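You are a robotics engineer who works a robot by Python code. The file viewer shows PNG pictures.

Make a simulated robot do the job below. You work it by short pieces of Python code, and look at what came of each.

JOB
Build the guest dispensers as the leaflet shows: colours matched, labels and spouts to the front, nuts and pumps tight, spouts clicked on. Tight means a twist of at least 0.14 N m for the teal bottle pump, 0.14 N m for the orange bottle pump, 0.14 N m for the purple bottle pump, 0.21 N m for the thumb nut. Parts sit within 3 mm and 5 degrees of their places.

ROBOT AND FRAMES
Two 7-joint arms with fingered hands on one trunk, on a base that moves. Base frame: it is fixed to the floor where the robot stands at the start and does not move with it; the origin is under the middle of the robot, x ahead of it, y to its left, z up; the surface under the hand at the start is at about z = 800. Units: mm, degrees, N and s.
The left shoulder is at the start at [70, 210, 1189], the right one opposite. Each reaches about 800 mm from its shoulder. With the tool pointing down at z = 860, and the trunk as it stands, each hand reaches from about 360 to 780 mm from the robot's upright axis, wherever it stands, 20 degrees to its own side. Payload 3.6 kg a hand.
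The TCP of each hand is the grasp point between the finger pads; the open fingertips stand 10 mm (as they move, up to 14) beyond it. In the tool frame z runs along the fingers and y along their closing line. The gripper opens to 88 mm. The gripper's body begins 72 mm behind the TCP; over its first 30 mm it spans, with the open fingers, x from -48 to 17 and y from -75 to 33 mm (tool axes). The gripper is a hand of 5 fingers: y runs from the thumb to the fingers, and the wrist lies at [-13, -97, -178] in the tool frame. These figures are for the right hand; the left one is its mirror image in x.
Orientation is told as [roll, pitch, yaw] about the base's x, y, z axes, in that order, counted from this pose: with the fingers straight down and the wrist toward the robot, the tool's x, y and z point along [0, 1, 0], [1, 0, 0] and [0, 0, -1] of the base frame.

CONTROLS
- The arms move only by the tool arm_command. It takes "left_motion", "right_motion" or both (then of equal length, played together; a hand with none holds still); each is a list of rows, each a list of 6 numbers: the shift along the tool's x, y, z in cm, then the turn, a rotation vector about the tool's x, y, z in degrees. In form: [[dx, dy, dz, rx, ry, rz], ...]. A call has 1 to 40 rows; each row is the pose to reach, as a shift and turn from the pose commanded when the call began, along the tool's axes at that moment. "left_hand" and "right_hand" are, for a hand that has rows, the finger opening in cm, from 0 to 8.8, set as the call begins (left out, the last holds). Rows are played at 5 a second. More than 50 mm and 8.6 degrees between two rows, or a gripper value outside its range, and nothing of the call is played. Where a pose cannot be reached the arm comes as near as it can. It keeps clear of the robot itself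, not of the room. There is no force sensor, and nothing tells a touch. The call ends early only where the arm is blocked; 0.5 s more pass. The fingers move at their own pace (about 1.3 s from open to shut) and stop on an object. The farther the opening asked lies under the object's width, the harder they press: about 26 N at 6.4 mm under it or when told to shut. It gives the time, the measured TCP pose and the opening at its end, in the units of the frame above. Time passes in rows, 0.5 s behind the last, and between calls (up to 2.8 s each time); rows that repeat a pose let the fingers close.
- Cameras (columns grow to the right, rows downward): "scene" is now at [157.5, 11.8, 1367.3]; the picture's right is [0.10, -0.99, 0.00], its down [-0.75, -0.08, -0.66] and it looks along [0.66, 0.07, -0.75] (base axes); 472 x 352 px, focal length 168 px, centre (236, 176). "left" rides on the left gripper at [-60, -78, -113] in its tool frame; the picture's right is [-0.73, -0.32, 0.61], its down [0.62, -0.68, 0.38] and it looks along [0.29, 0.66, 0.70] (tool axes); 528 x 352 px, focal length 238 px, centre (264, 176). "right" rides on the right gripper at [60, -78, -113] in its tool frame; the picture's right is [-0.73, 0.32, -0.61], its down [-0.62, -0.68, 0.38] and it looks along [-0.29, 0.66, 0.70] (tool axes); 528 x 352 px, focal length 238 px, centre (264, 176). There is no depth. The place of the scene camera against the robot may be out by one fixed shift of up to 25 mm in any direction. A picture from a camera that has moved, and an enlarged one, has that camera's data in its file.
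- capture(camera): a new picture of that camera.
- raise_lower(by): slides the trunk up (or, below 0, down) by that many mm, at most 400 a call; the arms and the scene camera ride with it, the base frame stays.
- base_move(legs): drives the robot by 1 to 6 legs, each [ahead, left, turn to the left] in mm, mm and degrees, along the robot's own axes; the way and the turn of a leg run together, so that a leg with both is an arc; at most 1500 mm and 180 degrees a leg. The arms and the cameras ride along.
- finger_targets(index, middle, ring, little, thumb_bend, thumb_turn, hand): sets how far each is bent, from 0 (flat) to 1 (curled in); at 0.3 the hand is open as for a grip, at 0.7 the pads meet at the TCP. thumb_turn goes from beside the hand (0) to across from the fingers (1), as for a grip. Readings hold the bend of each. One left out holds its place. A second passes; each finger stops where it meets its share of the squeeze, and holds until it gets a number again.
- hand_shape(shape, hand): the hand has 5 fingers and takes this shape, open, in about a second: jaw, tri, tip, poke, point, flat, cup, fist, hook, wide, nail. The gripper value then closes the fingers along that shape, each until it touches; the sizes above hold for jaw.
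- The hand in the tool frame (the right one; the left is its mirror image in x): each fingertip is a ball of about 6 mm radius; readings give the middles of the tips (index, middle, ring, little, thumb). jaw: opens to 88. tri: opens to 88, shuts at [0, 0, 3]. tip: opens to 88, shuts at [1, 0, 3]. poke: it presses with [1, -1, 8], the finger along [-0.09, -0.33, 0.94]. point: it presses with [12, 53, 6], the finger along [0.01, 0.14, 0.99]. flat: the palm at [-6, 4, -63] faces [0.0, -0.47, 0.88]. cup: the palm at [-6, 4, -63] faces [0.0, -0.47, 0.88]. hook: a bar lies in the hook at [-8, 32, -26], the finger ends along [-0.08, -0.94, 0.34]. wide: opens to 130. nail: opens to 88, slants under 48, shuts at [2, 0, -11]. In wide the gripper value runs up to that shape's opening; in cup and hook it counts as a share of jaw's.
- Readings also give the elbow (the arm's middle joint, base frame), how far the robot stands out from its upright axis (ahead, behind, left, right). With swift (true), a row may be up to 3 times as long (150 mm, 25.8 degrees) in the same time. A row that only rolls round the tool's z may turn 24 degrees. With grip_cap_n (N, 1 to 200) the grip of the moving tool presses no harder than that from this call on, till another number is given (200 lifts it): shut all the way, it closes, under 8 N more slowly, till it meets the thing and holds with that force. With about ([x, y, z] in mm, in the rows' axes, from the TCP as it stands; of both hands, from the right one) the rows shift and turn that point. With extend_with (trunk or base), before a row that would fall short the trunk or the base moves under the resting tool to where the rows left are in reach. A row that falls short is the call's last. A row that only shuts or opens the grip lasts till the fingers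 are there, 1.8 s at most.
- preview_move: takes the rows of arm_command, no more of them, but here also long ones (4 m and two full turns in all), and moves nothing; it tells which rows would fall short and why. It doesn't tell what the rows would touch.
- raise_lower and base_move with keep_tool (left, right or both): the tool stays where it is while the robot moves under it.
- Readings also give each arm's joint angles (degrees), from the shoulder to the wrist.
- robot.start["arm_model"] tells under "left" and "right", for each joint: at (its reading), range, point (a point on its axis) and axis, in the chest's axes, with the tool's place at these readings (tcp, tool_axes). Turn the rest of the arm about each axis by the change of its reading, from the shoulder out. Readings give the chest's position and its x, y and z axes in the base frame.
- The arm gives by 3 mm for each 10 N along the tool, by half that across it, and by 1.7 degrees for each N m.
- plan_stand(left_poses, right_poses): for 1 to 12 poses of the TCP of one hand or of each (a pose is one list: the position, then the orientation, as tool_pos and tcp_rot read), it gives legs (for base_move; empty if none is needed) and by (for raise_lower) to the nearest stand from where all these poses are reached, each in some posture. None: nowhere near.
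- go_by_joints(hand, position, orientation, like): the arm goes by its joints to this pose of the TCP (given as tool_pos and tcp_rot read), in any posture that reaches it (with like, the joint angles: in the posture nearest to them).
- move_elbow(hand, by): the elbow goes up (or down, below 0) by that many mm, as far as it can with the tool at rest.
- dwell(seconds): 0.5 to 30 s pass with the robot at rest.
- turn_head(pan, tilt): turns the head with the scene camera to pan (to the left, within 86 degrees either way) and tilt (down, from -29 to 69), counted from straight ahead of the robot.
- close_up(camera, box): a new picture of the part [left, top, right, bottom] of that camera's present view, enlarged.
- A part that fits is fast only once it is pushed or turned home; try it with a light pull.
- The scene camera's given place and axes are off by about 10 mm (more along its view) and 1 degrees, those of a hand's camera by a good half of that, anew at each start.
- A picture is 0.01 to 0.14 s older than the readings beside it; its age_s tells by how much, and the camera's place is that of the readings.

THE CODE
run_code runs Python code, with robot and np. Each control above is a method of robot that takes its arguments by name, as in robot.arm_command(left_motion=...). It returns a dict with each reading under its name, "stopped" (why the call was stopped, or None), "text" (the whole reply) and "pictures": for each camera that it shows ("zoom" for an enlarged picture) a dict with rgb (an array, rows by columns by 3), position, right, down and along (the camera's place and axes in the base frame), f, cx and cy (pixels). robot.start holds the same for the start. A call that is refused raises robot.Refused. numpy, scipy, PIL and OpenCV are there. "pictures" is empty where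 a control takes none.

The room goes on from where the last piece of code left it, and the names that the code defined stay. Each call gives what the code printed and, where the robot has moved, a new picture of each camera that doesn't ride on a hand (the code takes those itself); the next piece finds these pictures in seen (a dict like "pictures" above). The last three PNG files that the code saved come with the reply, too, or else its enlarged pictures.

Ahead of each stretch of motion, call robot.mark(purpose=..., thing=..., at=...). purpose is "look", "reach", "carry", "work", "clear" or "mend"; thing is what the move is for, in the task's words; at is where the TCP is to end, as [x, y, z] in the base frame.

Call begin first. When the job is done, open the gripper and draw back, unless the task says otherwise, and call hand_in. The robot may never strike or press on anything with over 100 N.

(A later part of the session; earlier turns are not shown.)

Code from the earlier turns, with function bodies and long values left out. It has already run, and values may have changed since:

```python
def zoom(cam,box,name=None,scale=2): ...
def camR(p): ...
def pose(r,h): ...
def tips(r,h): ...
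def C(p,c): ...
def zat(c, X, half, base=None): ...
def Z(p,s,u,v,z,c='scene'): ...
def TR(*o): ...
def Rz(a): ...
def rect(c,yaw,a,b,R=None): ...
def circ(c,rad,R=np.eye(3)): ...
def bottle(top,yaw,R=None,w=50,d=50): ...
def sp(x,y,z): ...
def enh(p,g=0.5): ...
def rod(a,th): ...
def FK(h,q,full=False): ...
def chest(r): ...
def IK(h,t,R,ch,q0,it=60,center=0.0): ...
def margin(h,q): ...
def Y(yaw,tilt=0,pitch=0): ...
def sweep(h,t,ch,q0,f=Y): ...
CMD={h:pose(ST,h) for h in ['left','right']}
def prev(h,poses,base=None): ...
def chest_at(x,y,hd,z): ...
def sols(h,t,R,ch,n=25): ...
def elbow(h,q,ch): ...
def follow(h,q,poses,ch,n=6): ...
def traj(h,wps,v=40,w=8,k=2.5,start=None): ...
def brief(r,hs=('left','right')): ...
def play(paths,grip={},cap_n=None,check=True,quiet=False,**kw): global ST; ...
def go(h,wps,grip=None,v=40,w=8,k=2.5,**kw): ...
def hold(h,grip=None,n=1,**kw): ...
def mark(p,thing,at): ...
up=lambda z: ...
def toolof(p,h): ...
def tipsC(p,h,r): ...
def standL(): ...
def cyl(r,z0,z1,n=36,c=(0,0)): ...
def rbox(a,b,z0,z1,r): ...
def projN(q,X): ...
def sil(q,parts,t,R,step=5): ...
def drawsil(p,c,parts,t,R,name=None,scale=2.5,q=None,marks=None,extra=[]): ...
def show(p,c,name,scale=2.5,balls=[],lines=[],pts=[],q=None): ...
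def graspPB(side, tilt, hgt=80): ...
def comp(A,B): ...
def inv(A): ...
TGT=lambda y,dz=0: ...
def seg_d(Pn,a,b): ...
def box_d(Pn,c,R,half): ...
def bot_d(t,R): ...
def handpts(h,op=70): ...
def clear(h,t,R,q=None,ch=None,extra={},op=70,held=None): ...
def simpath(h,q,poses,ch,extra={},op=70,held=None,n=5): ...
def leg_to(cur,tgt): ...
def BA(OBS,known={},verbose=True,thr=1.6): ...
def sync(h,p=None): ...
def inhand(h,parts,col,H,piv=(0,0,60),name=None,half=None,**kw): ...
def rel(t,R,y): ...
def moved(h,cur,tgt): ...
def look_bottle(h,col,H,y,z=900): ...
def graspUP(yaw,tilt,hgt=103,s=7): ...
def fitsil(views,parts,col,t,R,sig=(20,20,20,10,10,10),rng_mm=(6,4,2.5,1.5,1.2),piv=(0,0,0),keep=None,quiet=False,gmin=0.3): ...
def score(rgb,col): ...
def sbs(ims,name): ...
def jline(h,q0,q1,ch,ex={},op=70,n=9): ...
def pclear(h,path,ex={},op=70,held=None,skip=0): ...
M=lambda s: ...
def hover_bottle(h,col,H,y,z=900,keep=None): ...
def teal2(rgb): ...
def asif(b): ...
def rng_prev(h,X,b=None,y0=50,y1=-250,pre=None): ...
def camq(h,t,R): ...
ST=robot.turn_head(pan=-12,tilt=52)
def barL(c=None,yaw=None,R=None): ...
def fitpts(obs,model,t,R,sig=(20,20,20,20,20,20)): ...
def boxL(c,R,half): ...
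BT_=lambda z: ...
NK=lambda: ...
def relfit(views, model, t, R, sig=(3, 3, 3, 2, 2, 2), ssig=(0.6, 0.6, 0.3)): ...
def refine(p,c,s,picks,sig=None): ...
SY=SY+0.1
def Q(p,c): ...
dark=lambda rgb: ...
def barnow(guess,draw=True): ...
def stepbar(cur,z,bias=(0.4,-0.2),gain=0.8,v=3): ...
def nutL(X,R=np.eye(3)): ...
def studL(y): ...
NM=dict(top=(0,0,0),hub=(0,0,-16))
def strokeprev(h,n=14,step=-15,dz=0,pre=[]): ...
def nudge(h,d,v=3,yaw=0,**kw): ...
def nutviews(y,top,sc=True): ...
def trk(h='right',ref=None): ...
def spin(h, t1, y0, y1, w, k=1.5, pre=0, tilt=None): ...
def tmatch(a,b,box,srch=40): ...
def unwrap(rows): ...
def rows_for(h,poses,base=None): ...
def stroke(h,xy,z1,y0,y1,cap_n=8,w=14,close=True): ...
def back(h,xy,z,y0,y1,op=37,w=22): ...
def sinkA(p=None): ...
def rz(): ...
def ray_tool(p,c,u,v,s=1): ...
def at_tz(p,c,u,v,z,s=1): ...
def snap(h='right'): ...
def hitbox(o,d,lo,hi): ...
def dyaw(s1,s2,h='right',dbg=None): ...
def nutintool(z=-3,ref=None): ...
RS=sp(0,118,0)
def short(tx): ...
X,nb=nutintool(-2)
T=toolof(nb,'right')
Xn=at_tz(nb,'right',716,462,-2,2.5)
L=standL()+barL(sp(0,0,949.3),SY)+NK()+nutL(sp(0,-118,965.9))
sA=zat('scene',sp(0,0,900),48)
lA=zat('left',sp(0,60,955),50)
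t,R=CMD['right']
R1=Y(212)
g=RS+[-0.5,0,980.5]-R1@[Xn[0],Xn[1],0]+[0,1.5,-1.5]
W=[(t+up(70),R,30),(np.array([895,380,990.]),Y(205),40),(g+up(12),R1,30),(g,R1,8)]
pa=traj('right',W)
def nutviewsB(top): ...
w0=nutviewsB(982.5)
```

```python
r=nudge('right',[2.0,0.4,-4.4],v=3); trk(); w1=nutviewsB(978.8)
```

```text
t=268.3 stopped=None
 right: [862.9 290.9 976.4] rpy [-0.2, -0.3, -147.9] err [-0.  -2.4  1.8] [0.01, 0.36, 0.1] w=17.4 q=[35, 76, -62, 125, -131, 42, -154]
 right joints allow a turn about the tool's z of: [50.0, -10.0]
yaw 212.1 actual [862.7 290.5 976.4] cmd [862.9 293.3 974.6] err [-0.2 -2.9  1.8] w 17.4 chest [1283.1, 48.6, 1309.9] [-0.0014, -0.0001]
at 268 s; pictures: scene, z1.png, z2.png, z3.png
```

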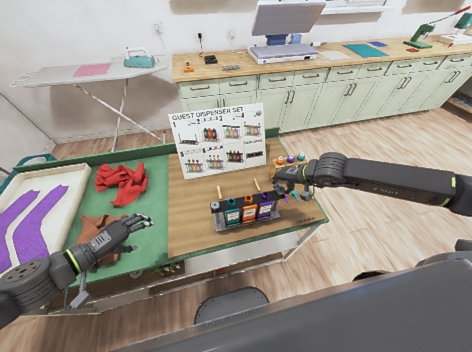

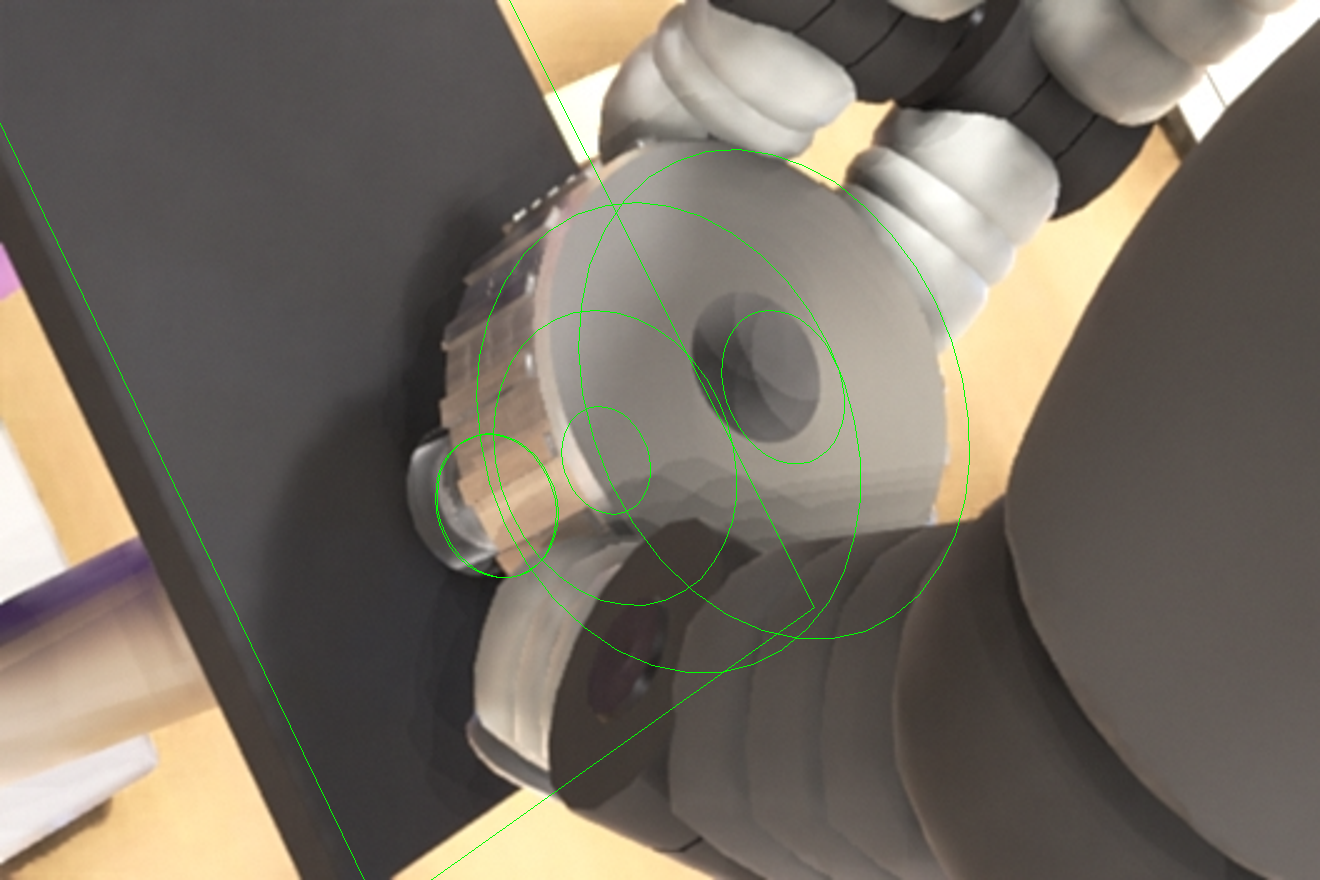

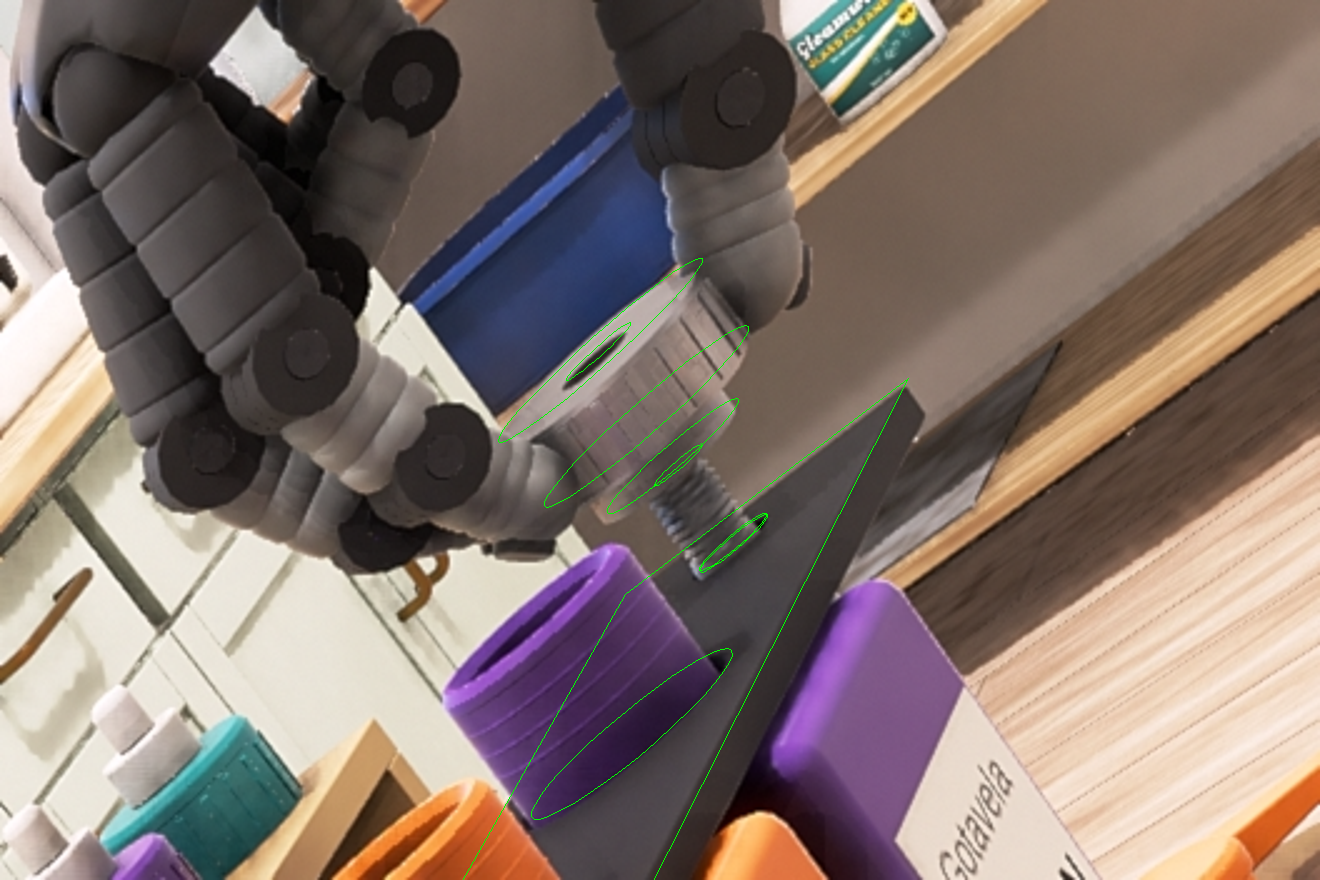

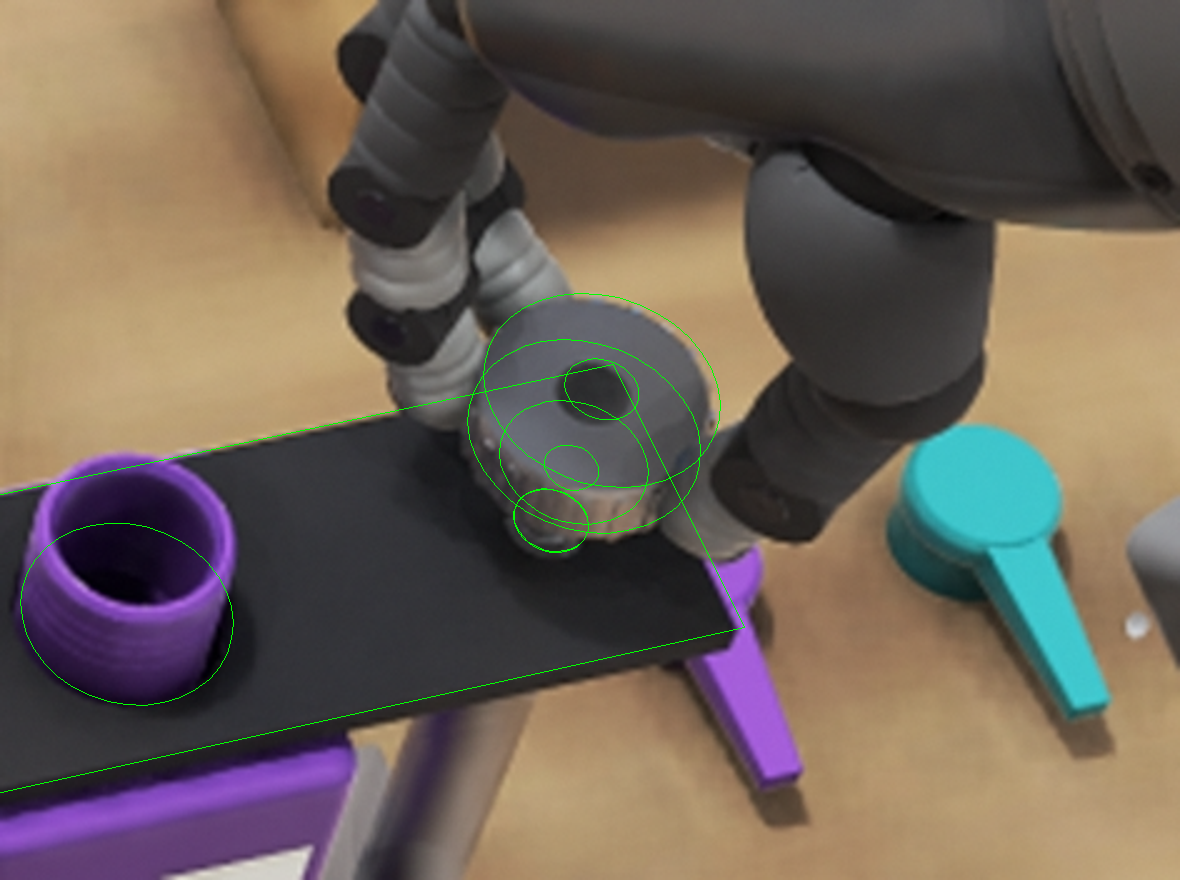

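```python
O=relfit([(w1[0],'right',2.5,{'top':(756,367)},{'sR':(472,498)},0.6),(w1[1],'left',2.5,{'top':(594,361),'hub':(669,467)},{'sR':(729,551)},1),(w1[2],'scene',2.5,{'top':(595,392)},{'sR':(545,522)},0.6)],NM,sp(0,117,978),np.eye(3),sig=(3,3,3,1,1,1),ssig=(1,1,.3))
d=np.array([0,118])-O[0][:2]; print(d); assert np.abs(d).max()<1.2
r=nudge('right',[d[0]*0.8,d[1]*0.8,-4.2],v=2); trk(); w2=nutviewsB(974.3)
```

```text
max res 0.8 stand shift [0.25, -0.7, -0.04] | obj in stand [-0.03, 117.55, 978.73] [-0.08, -0.13, -1.61] sd [0.56, 0.51, 0.25, 0.95, 0.72, 1.0]
[0.  0.5]
t=269.2 stopped=None
 right: [863.1 291.2 973.1] rpy [-0.2, -0.3, -147.9] err [ 0.2 -2.5  2.7] [0.01, 0.36, 0.1] w=17.6 q=[34, 76, -62, 124, -132, 41, -154]
 right joints allow a turn about the tool's z of: [50.0, -10.0]
yaw 212.1 actual [862.5 291.  972.7] cmd [862.9 293.7 970.4] err [-0.4 -2.8  2.3] w 17.6 chest [1283.1, 48.6, 1309.9] [-0.0014, -0.0001]
at 269 s; pictures: scene, z1.png, z2.png, z3.png
```

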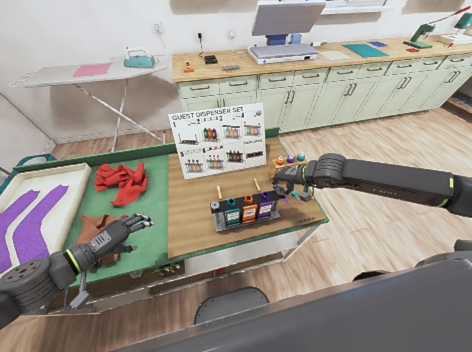

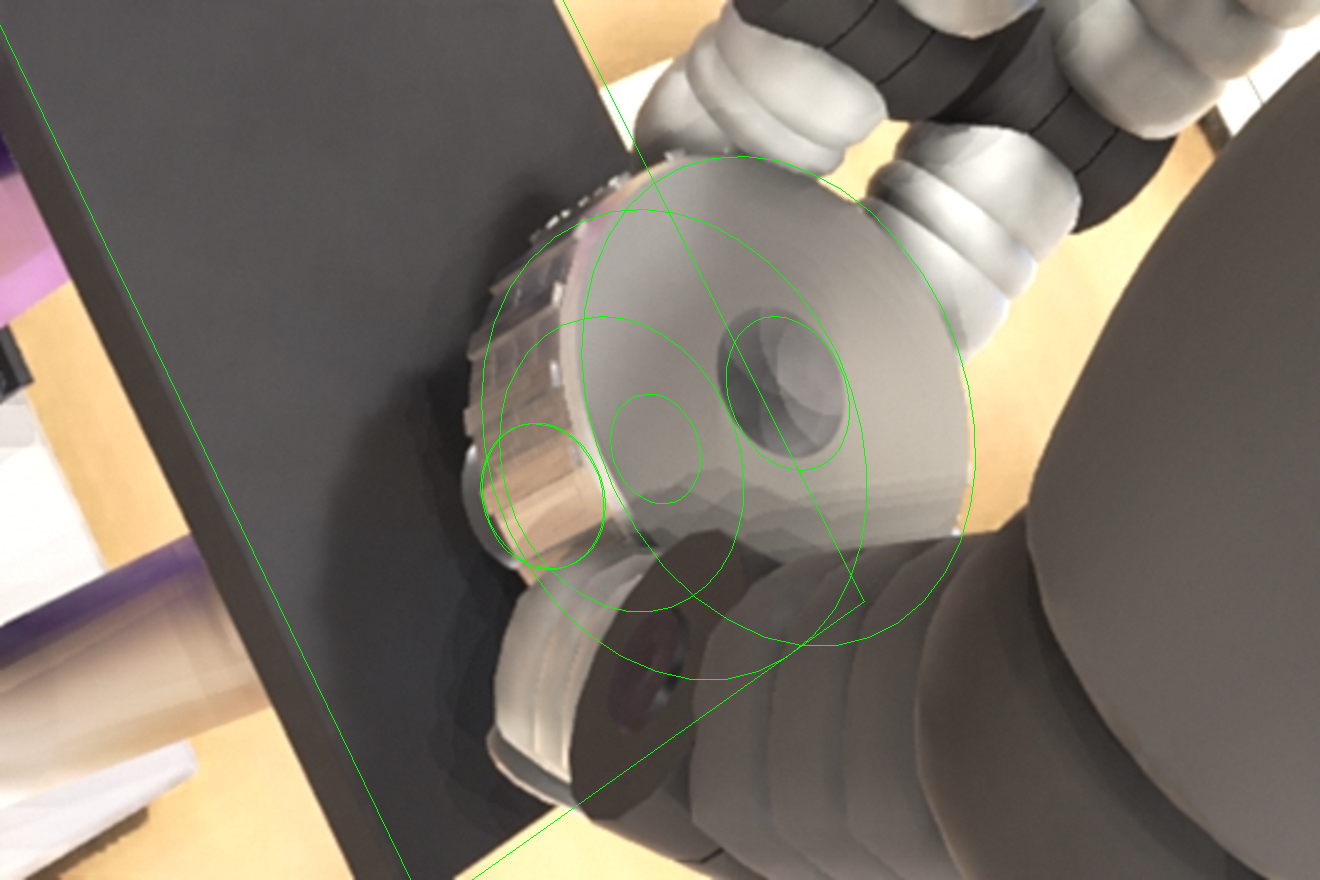

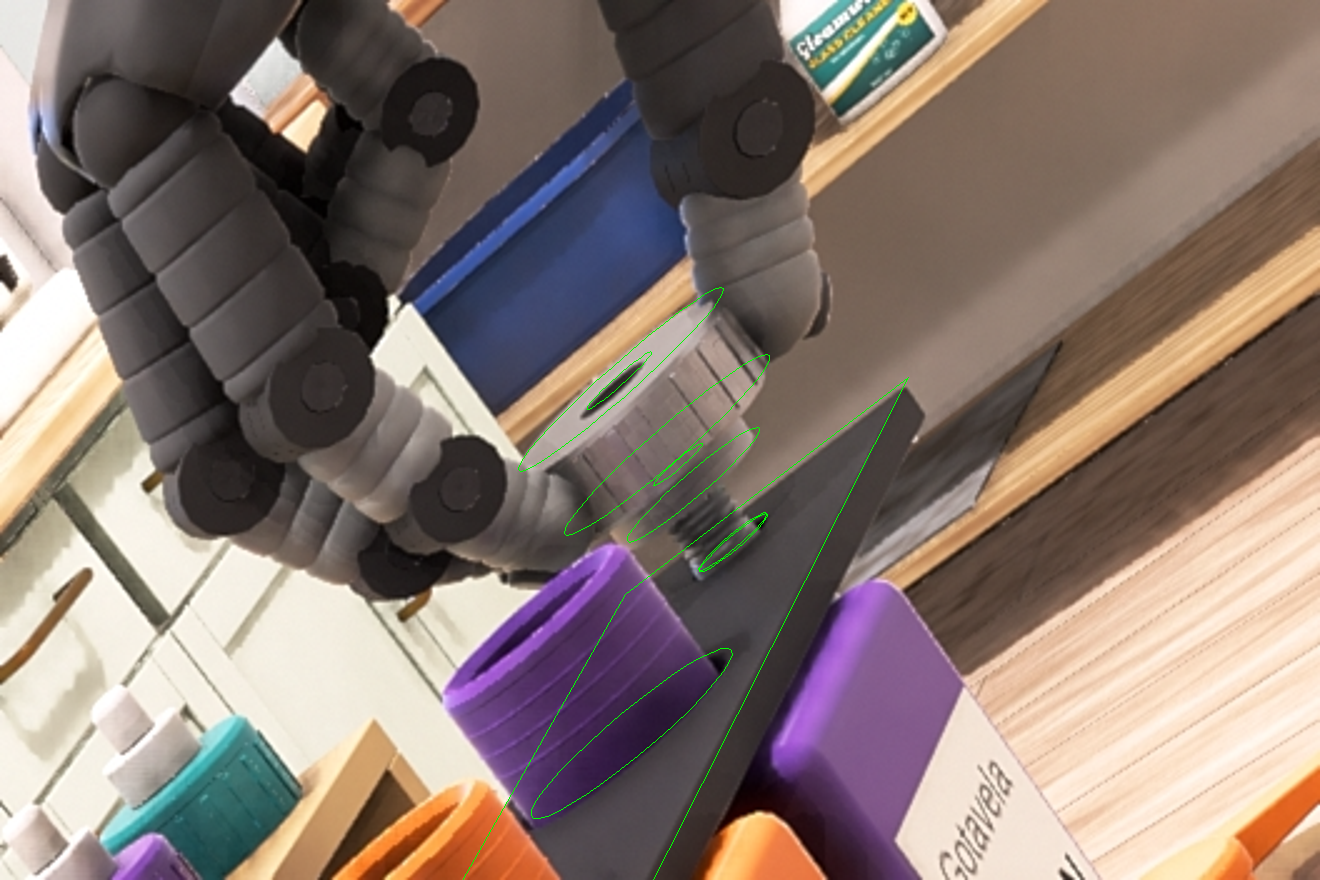

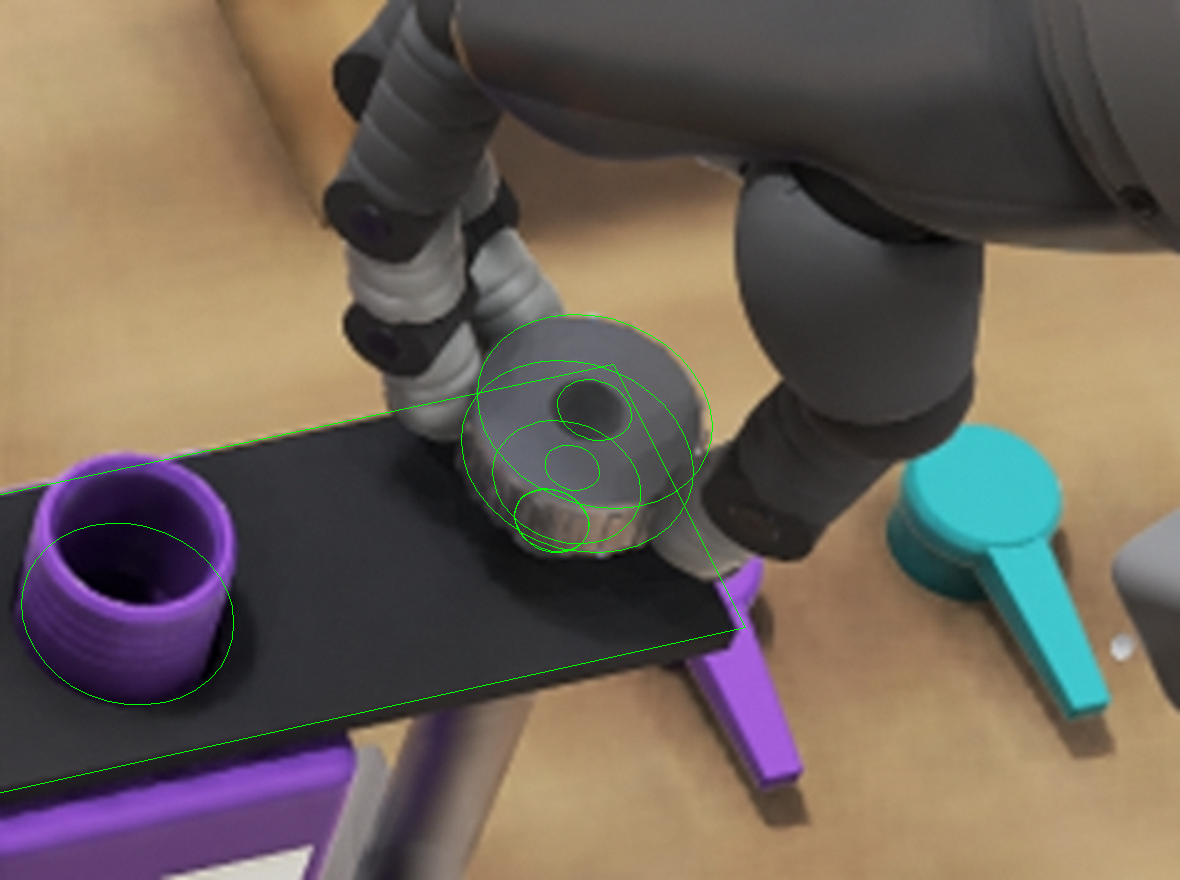

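```python
mark('work','thumb nut',sp(0,118,967))
def spin2(h,ax,z1,y0,y1,w,off=(0,0),k=2,pre=[]):
    z0=(pre[-1][0] if pre else CMD[h][0])[2]; n=max(1,int(np.ceil(abs(y1-y0)/30)))
    wps=[]
    for i in range(1,n+1):
        R=Y(y0+(y1-y0)*i/n); wps.append((np.r_[ax[0],ax[1],z0+(z1-z0)*i/n]-R@[off[0],off[1],0],R,40,w))
    return traj(h,list(pre)+wps,40,w,k)
t,R=CMD['right']; AX=(864.0,294.7)
pa=spin2('right',AX,965.5,212,90,12,off=(-0.5,-1.4),pre=[(t-up(4.5),R,2.2)])
r=play({'right':pa}); trk(); w3=nutviewsB(970.8)
```

```text
t=273.2 stopped=None
 right: [864.1 293.1 967.2] rpy [-0.1, -0.2, 90.0] err [ 0.6 -3.   1.7] [0.2, -0.1, -0.0] w=16.4 q=[106, 27, -144, 113, -100, 78, -6]
 right joints allow a turn about the tool's z of: [200.0, -120.0]
yaw 90.0 actual [864.1 292.7 967.8] cmd [863.5 296.1 965.5] err [ 0.6 -3.4  2.3] w 16.4 chest [1282.2, 46.7, 1311.0] [-0.0021, -0.0009]
at 273 s; pictures: scene, z1.png, z2.png, z3.png
```

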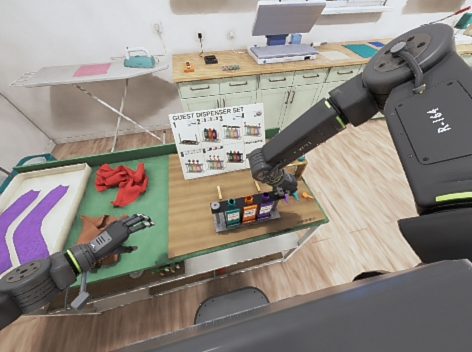

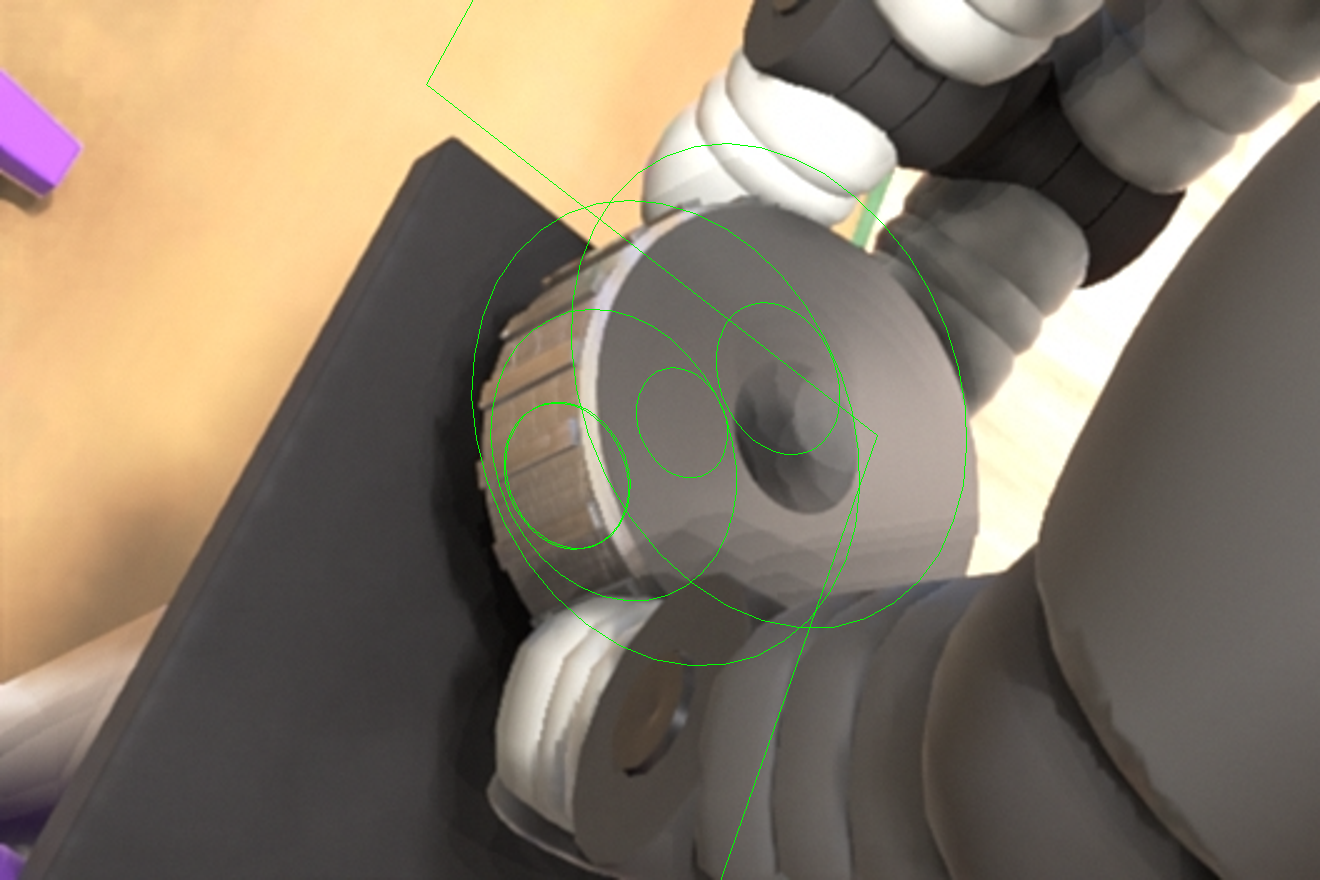

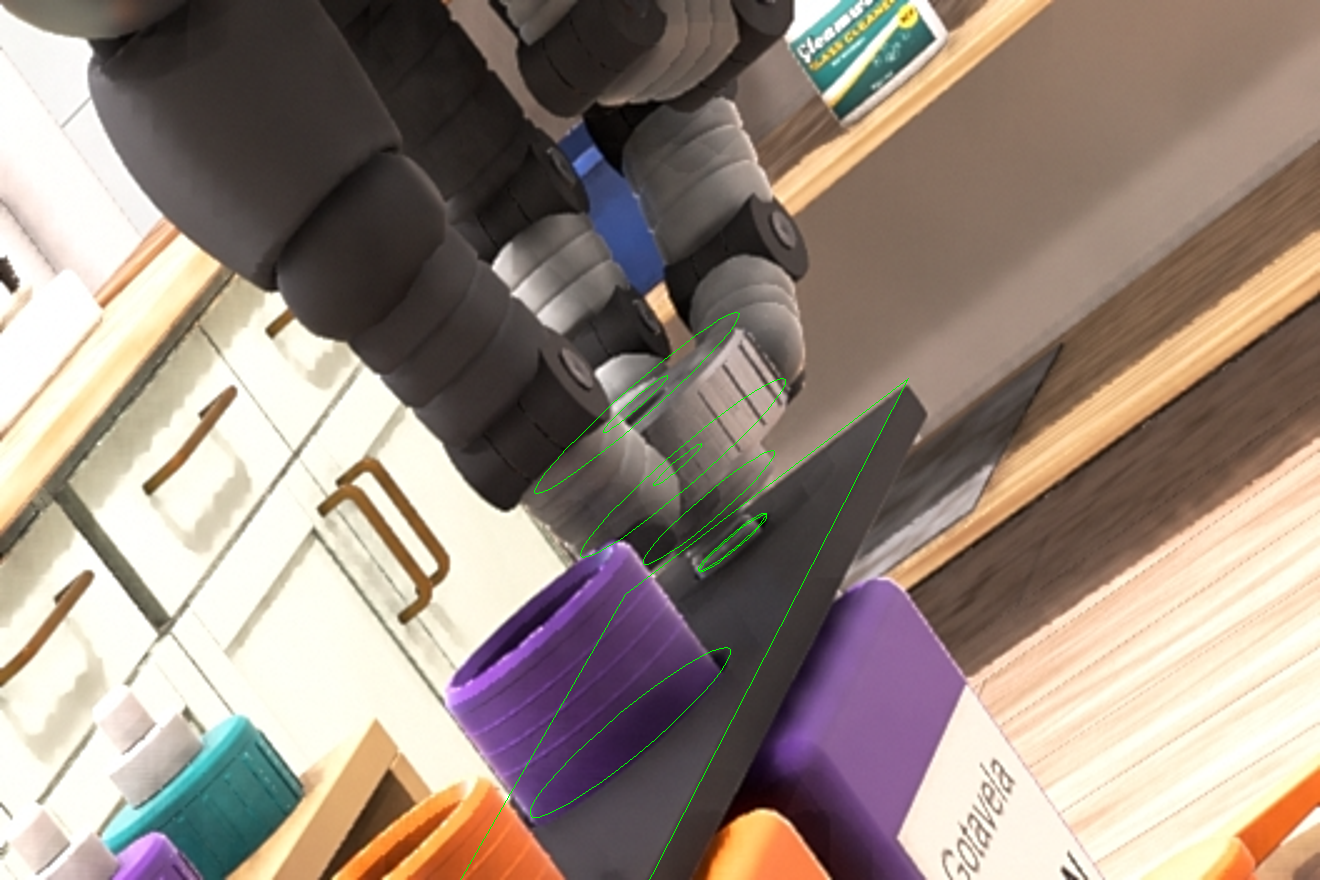

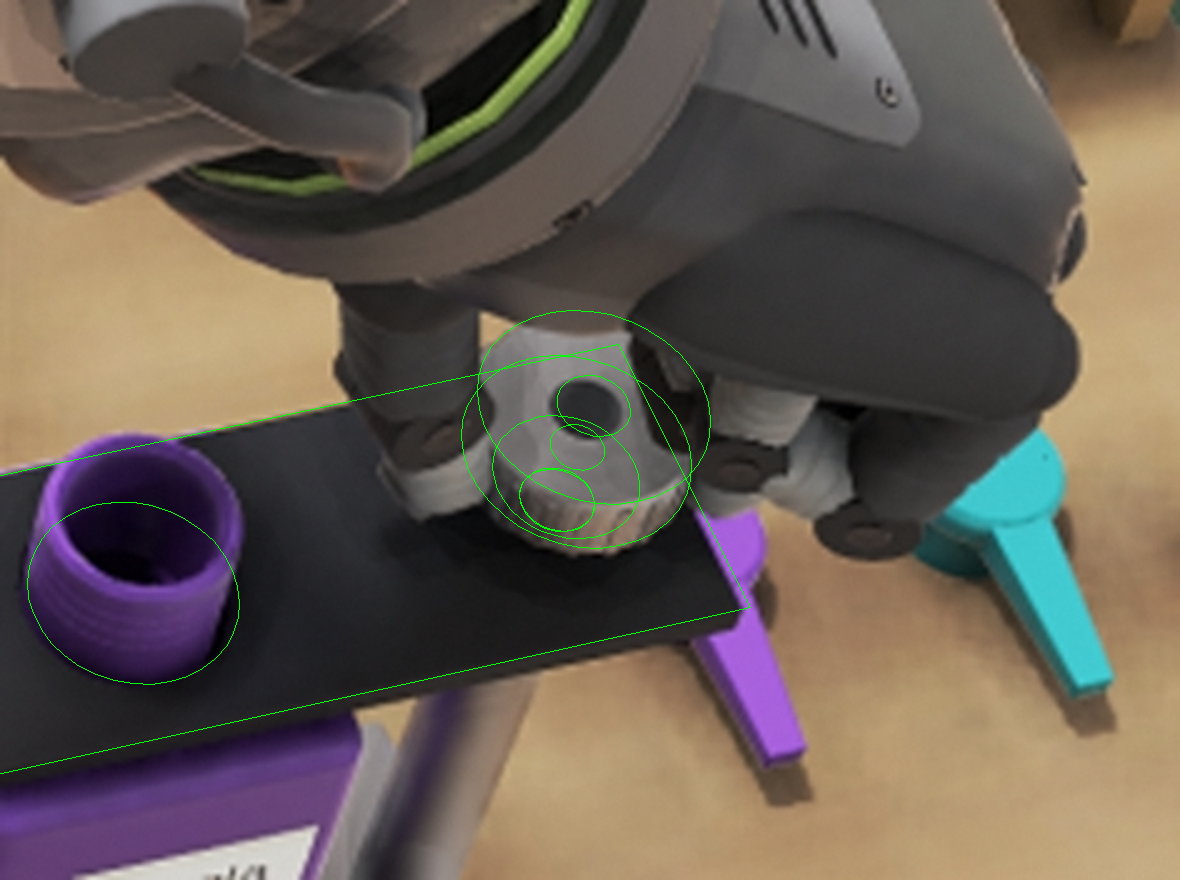

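```python
q=w2[1]; l=int(round(264-q['cx']/6)); t_=int(round(176-q['cy']/6)); LBOXB=[l,t_,l+88,t_+59]; REFB=q
def sinkB(p=None):
    p=p or zoom('left',LBOXB)
    d,s=tmatch(REFB,p,(575,352,660,425)); d0,s0=tmatch(REFB,p,(790,370,960,720)); e=d-d0; dl,sl=tmatch(REFB,p,(780,10,960,130))
    k=e@[.61,.79]/8.1; print('sunk %.2f mm, side %.2f'%(k,e@[.79,-.61]/8.1),'ref',d0.round(1),'vs room',(d0-dl).round(1),'scores %.2f %.2f'%(s,s0)); return k,p
sinkB(w1[1])
r=play({'right':spin2('right',AX,964.9,90,-88,14,off=(-0.3,-0.8))}); trk()
XY=(863.8,294.5); back('right',XY,964.7,-88,212); trk(); k,p=sinkB(); show(p,'left','z2.png'); X,n=nutintool(-3); show(n,'right','z1.png')
```

```text
sunk -4.09 mm, side 0.14 ref [ 0.  -0.1] vs room [0.2 0. ] scores 0.59 1.00
t=276.6 stopped=None
 right: [864.6 290.1 966.3] rpy [0.3, 0.2, -88.4] err [ 0.3 -3.8  1.4] [0.21, -0.29, -0.4] w=17.4 q=[92, 65, -124, 102, -53, 43, 99]
 right joints allow a turn about the tool's z of: [30.0, -300.0]
yaw 271.6 actual [863.5 289.9 967.2] cmd [864.3 293.9 964.9] err [-0.8 -4.   2.3] w 17.4 chest [1281.2, 46.6, 1313.1] [-0.0022, -0.0006]
yaw 211.8 actual [864.4 292.5 966.8] cmd [863.8 294.5 964.7] err [ 0.6 -2.   2.1] w 36.7 chest [1283.9, 47.4, 1315.1] [-0.0014, -0.0001]
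sunk 5.15 mm, side -0.20 ref [-0.7 -8.2] vs room [-0.7 -2.8] scores 0.56 0.98
nut in tool [0.38, 1.54, -3.0] 0.65
at 282 s; pictures: scene, z2.png, z1.png
```

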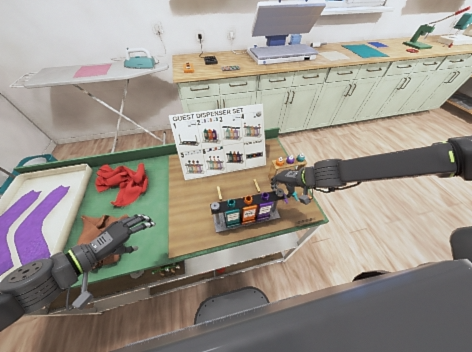

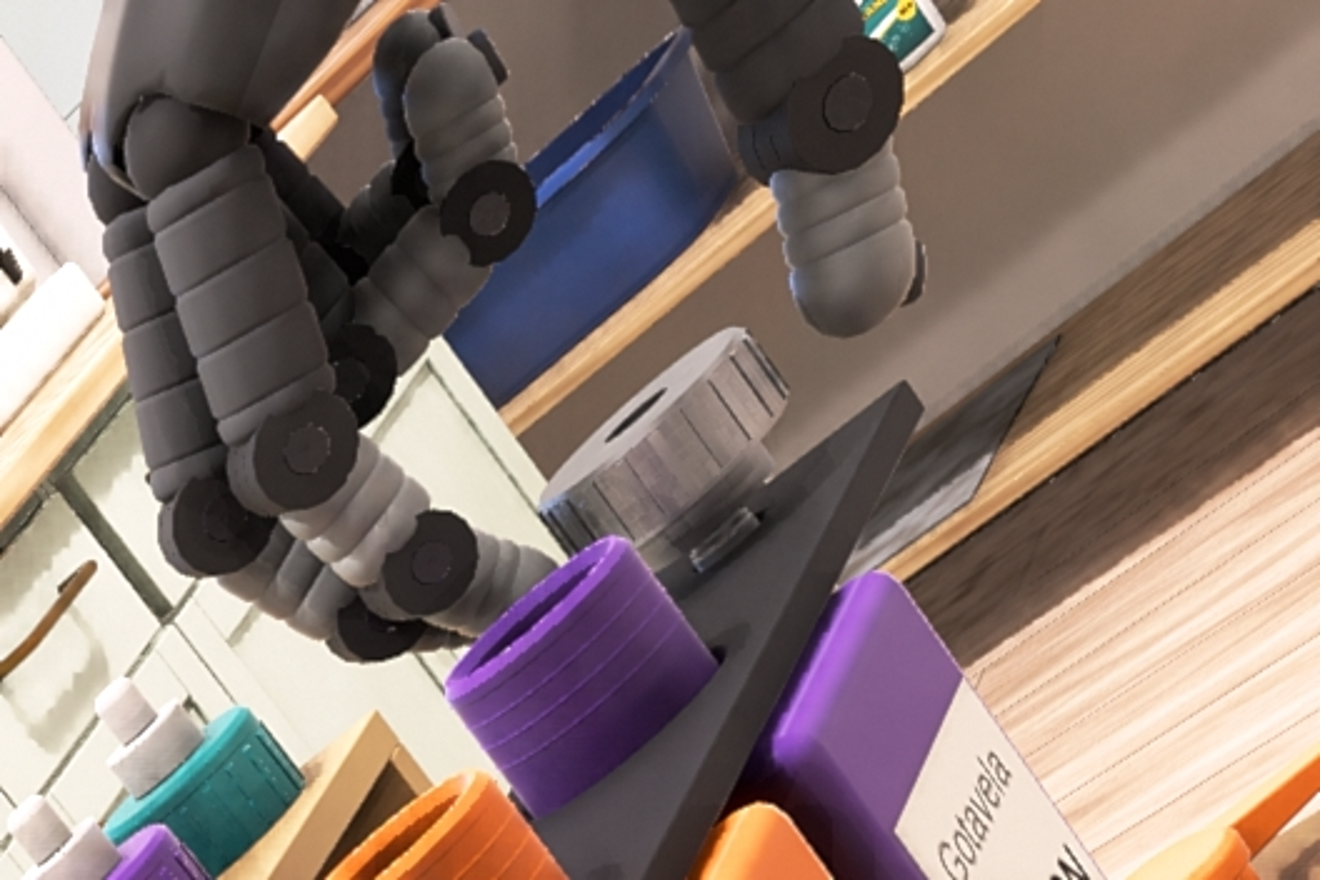

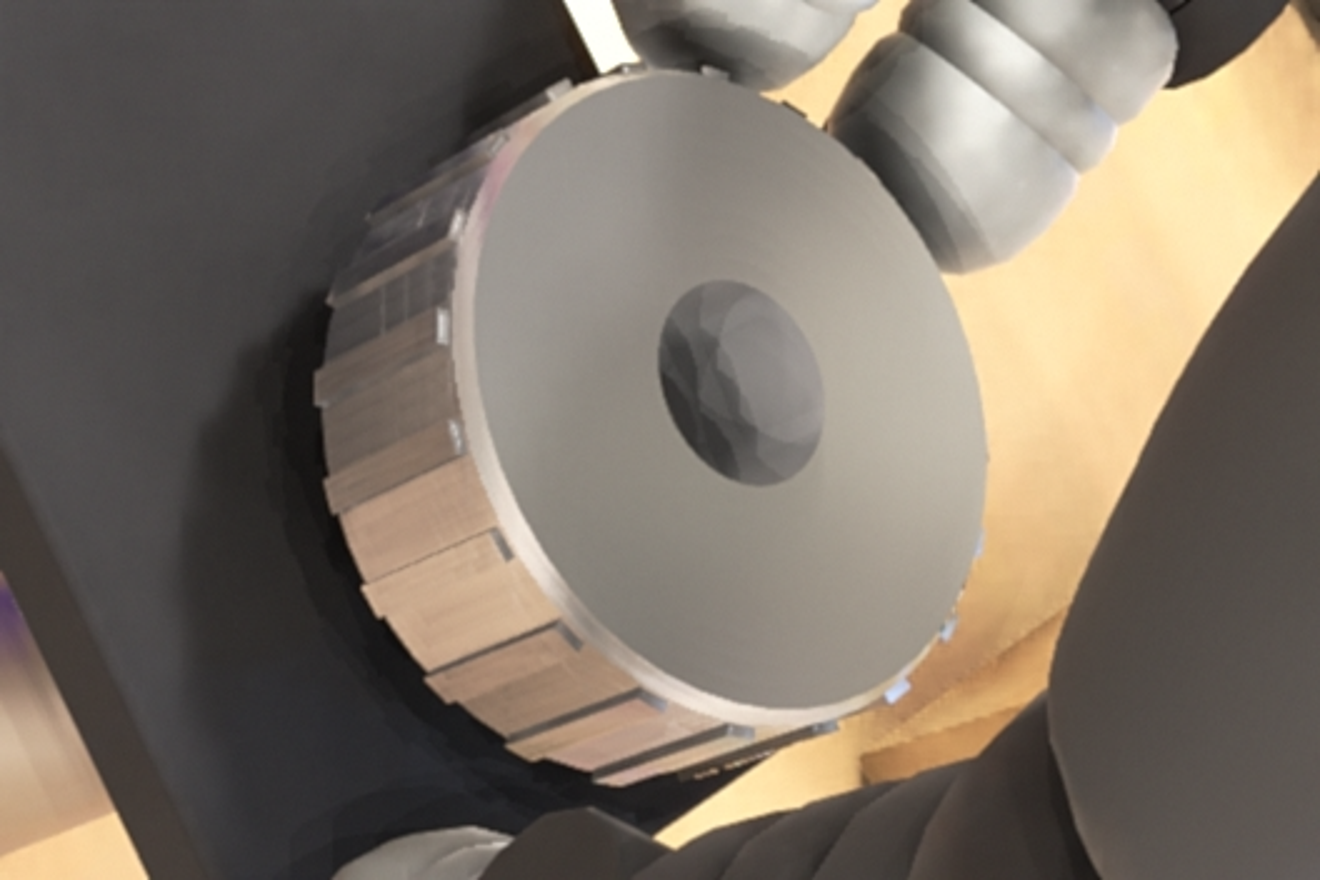

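```python
REFB=p
def sinkB(p=None):
    p=p or zoom('left',LBOXB)
    d,s=tmatch(REFB,p,(600,380,675,450),srch=16); d0,s0=tmatch(REFB,p,(800,370,960,720),srch=16); e=d-d0; dl,sl=tmatch(REFB,p,(950,0,1100,130))
    k=e@[.61,.79]/8.1; print('sunk %.2f mm, side %.2f'%(k,e@[.79,-.61]/8.1),'ref',d0.round(1),'vs room',(d0-dl).round(1),'scores %.2f %.2f'%(s,s0)); return k,p
XY=(863.3,294.3); z=964.7; k=0
for i in range(3):
    z-=1.05
    stroke('right',XY,z,212,-88); print('w',ST['right_gripper_width']); assert ST['right_gripper_width']>13
    back('right',XY,z,-88,212); trk()
    k2,p=sinkB()
    if k2-k<0.75: break
    k=k2
show(p,'left','z2.png')
```

```text
w 21.6
yaw 212.2 actual [864.7 292.3 965.3] cmd [863.3 294.3 963.6] err [ 1.4 -2.   1.6] w 35.9 chest [1284.1, 47.0, 1311.3] [-0.0014, 0.0]
sunk 1.11 mm, side -0.28 ref [-0.5 -0.4] vs room [ 3.6 -3.5] scores 0.98 1.00
w 20.0
yaw 211.9 actual [864.3 292.9 963.6] cmd [863.3 294.3 962.6] err [ 1.  -1.4  1. ] w 36.9 chest [1283.6, 47.2, 1311.0] [-0.0015, -0.0001]
sunk 2.00 mm, side 0.01 ref [-0.4 -0.6] vs room [ 3.9 -3.5] scores 0.98 0.99
w 21.8
yaw 211.8 actual [863.3 292.1 962.9] cmd [863.3 294.3 961.6] err [-0.  -2.2  1.4] w 36.8 chest [1283.5, 47.5, 1310.9] [-0.0014, 0.0]
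sunk 3.06 mm, side -0.27 ref [-0.3 -0.5] vs room [ 3.8 -3.6] scores 0.97 0.99
at 319 s; pictures: scene, z2.png
```

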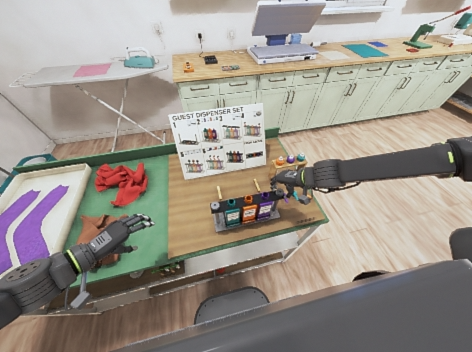

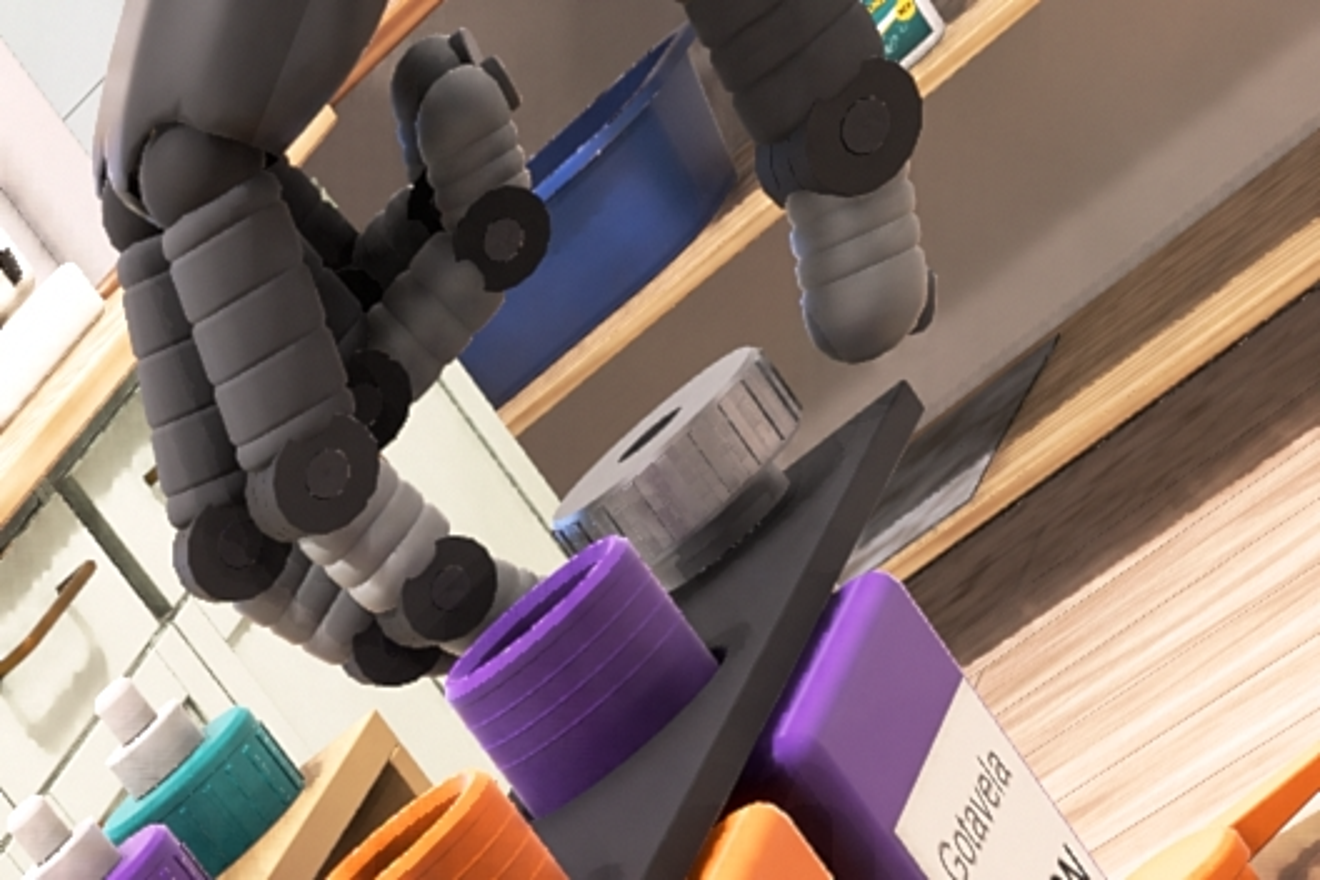

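```python
hold('right',0,1,cap_n=8,quiet=True); m0=rz()
stroke('right',XY,961.0,212,40,close=False); m1=rz(); print(ST['right_fingertips'],ST['right_gripper_width'])
sbs([show(m0,'right','t.png',1.5),show(m1,'right','t.png',1.5)],'z1.png'); k,p=sinkB(); show(p,'left','z2.png')
```

```text
[[7.5, 14.0, 3.9], [-6.9, 15.8, 3.3], [-21.7, -3.5, -55.3], [-30.5, -5.1, -58.9], [1.7, -18.3, 1.9]] 19.3
sunk 3.27 mm, side -0.20 ref [ 5.1 -4.4] vs room [ 5.1 -5.6] scores 0.94 0.91
at 325 s; pictures: scene, z1.png, z2.png
```

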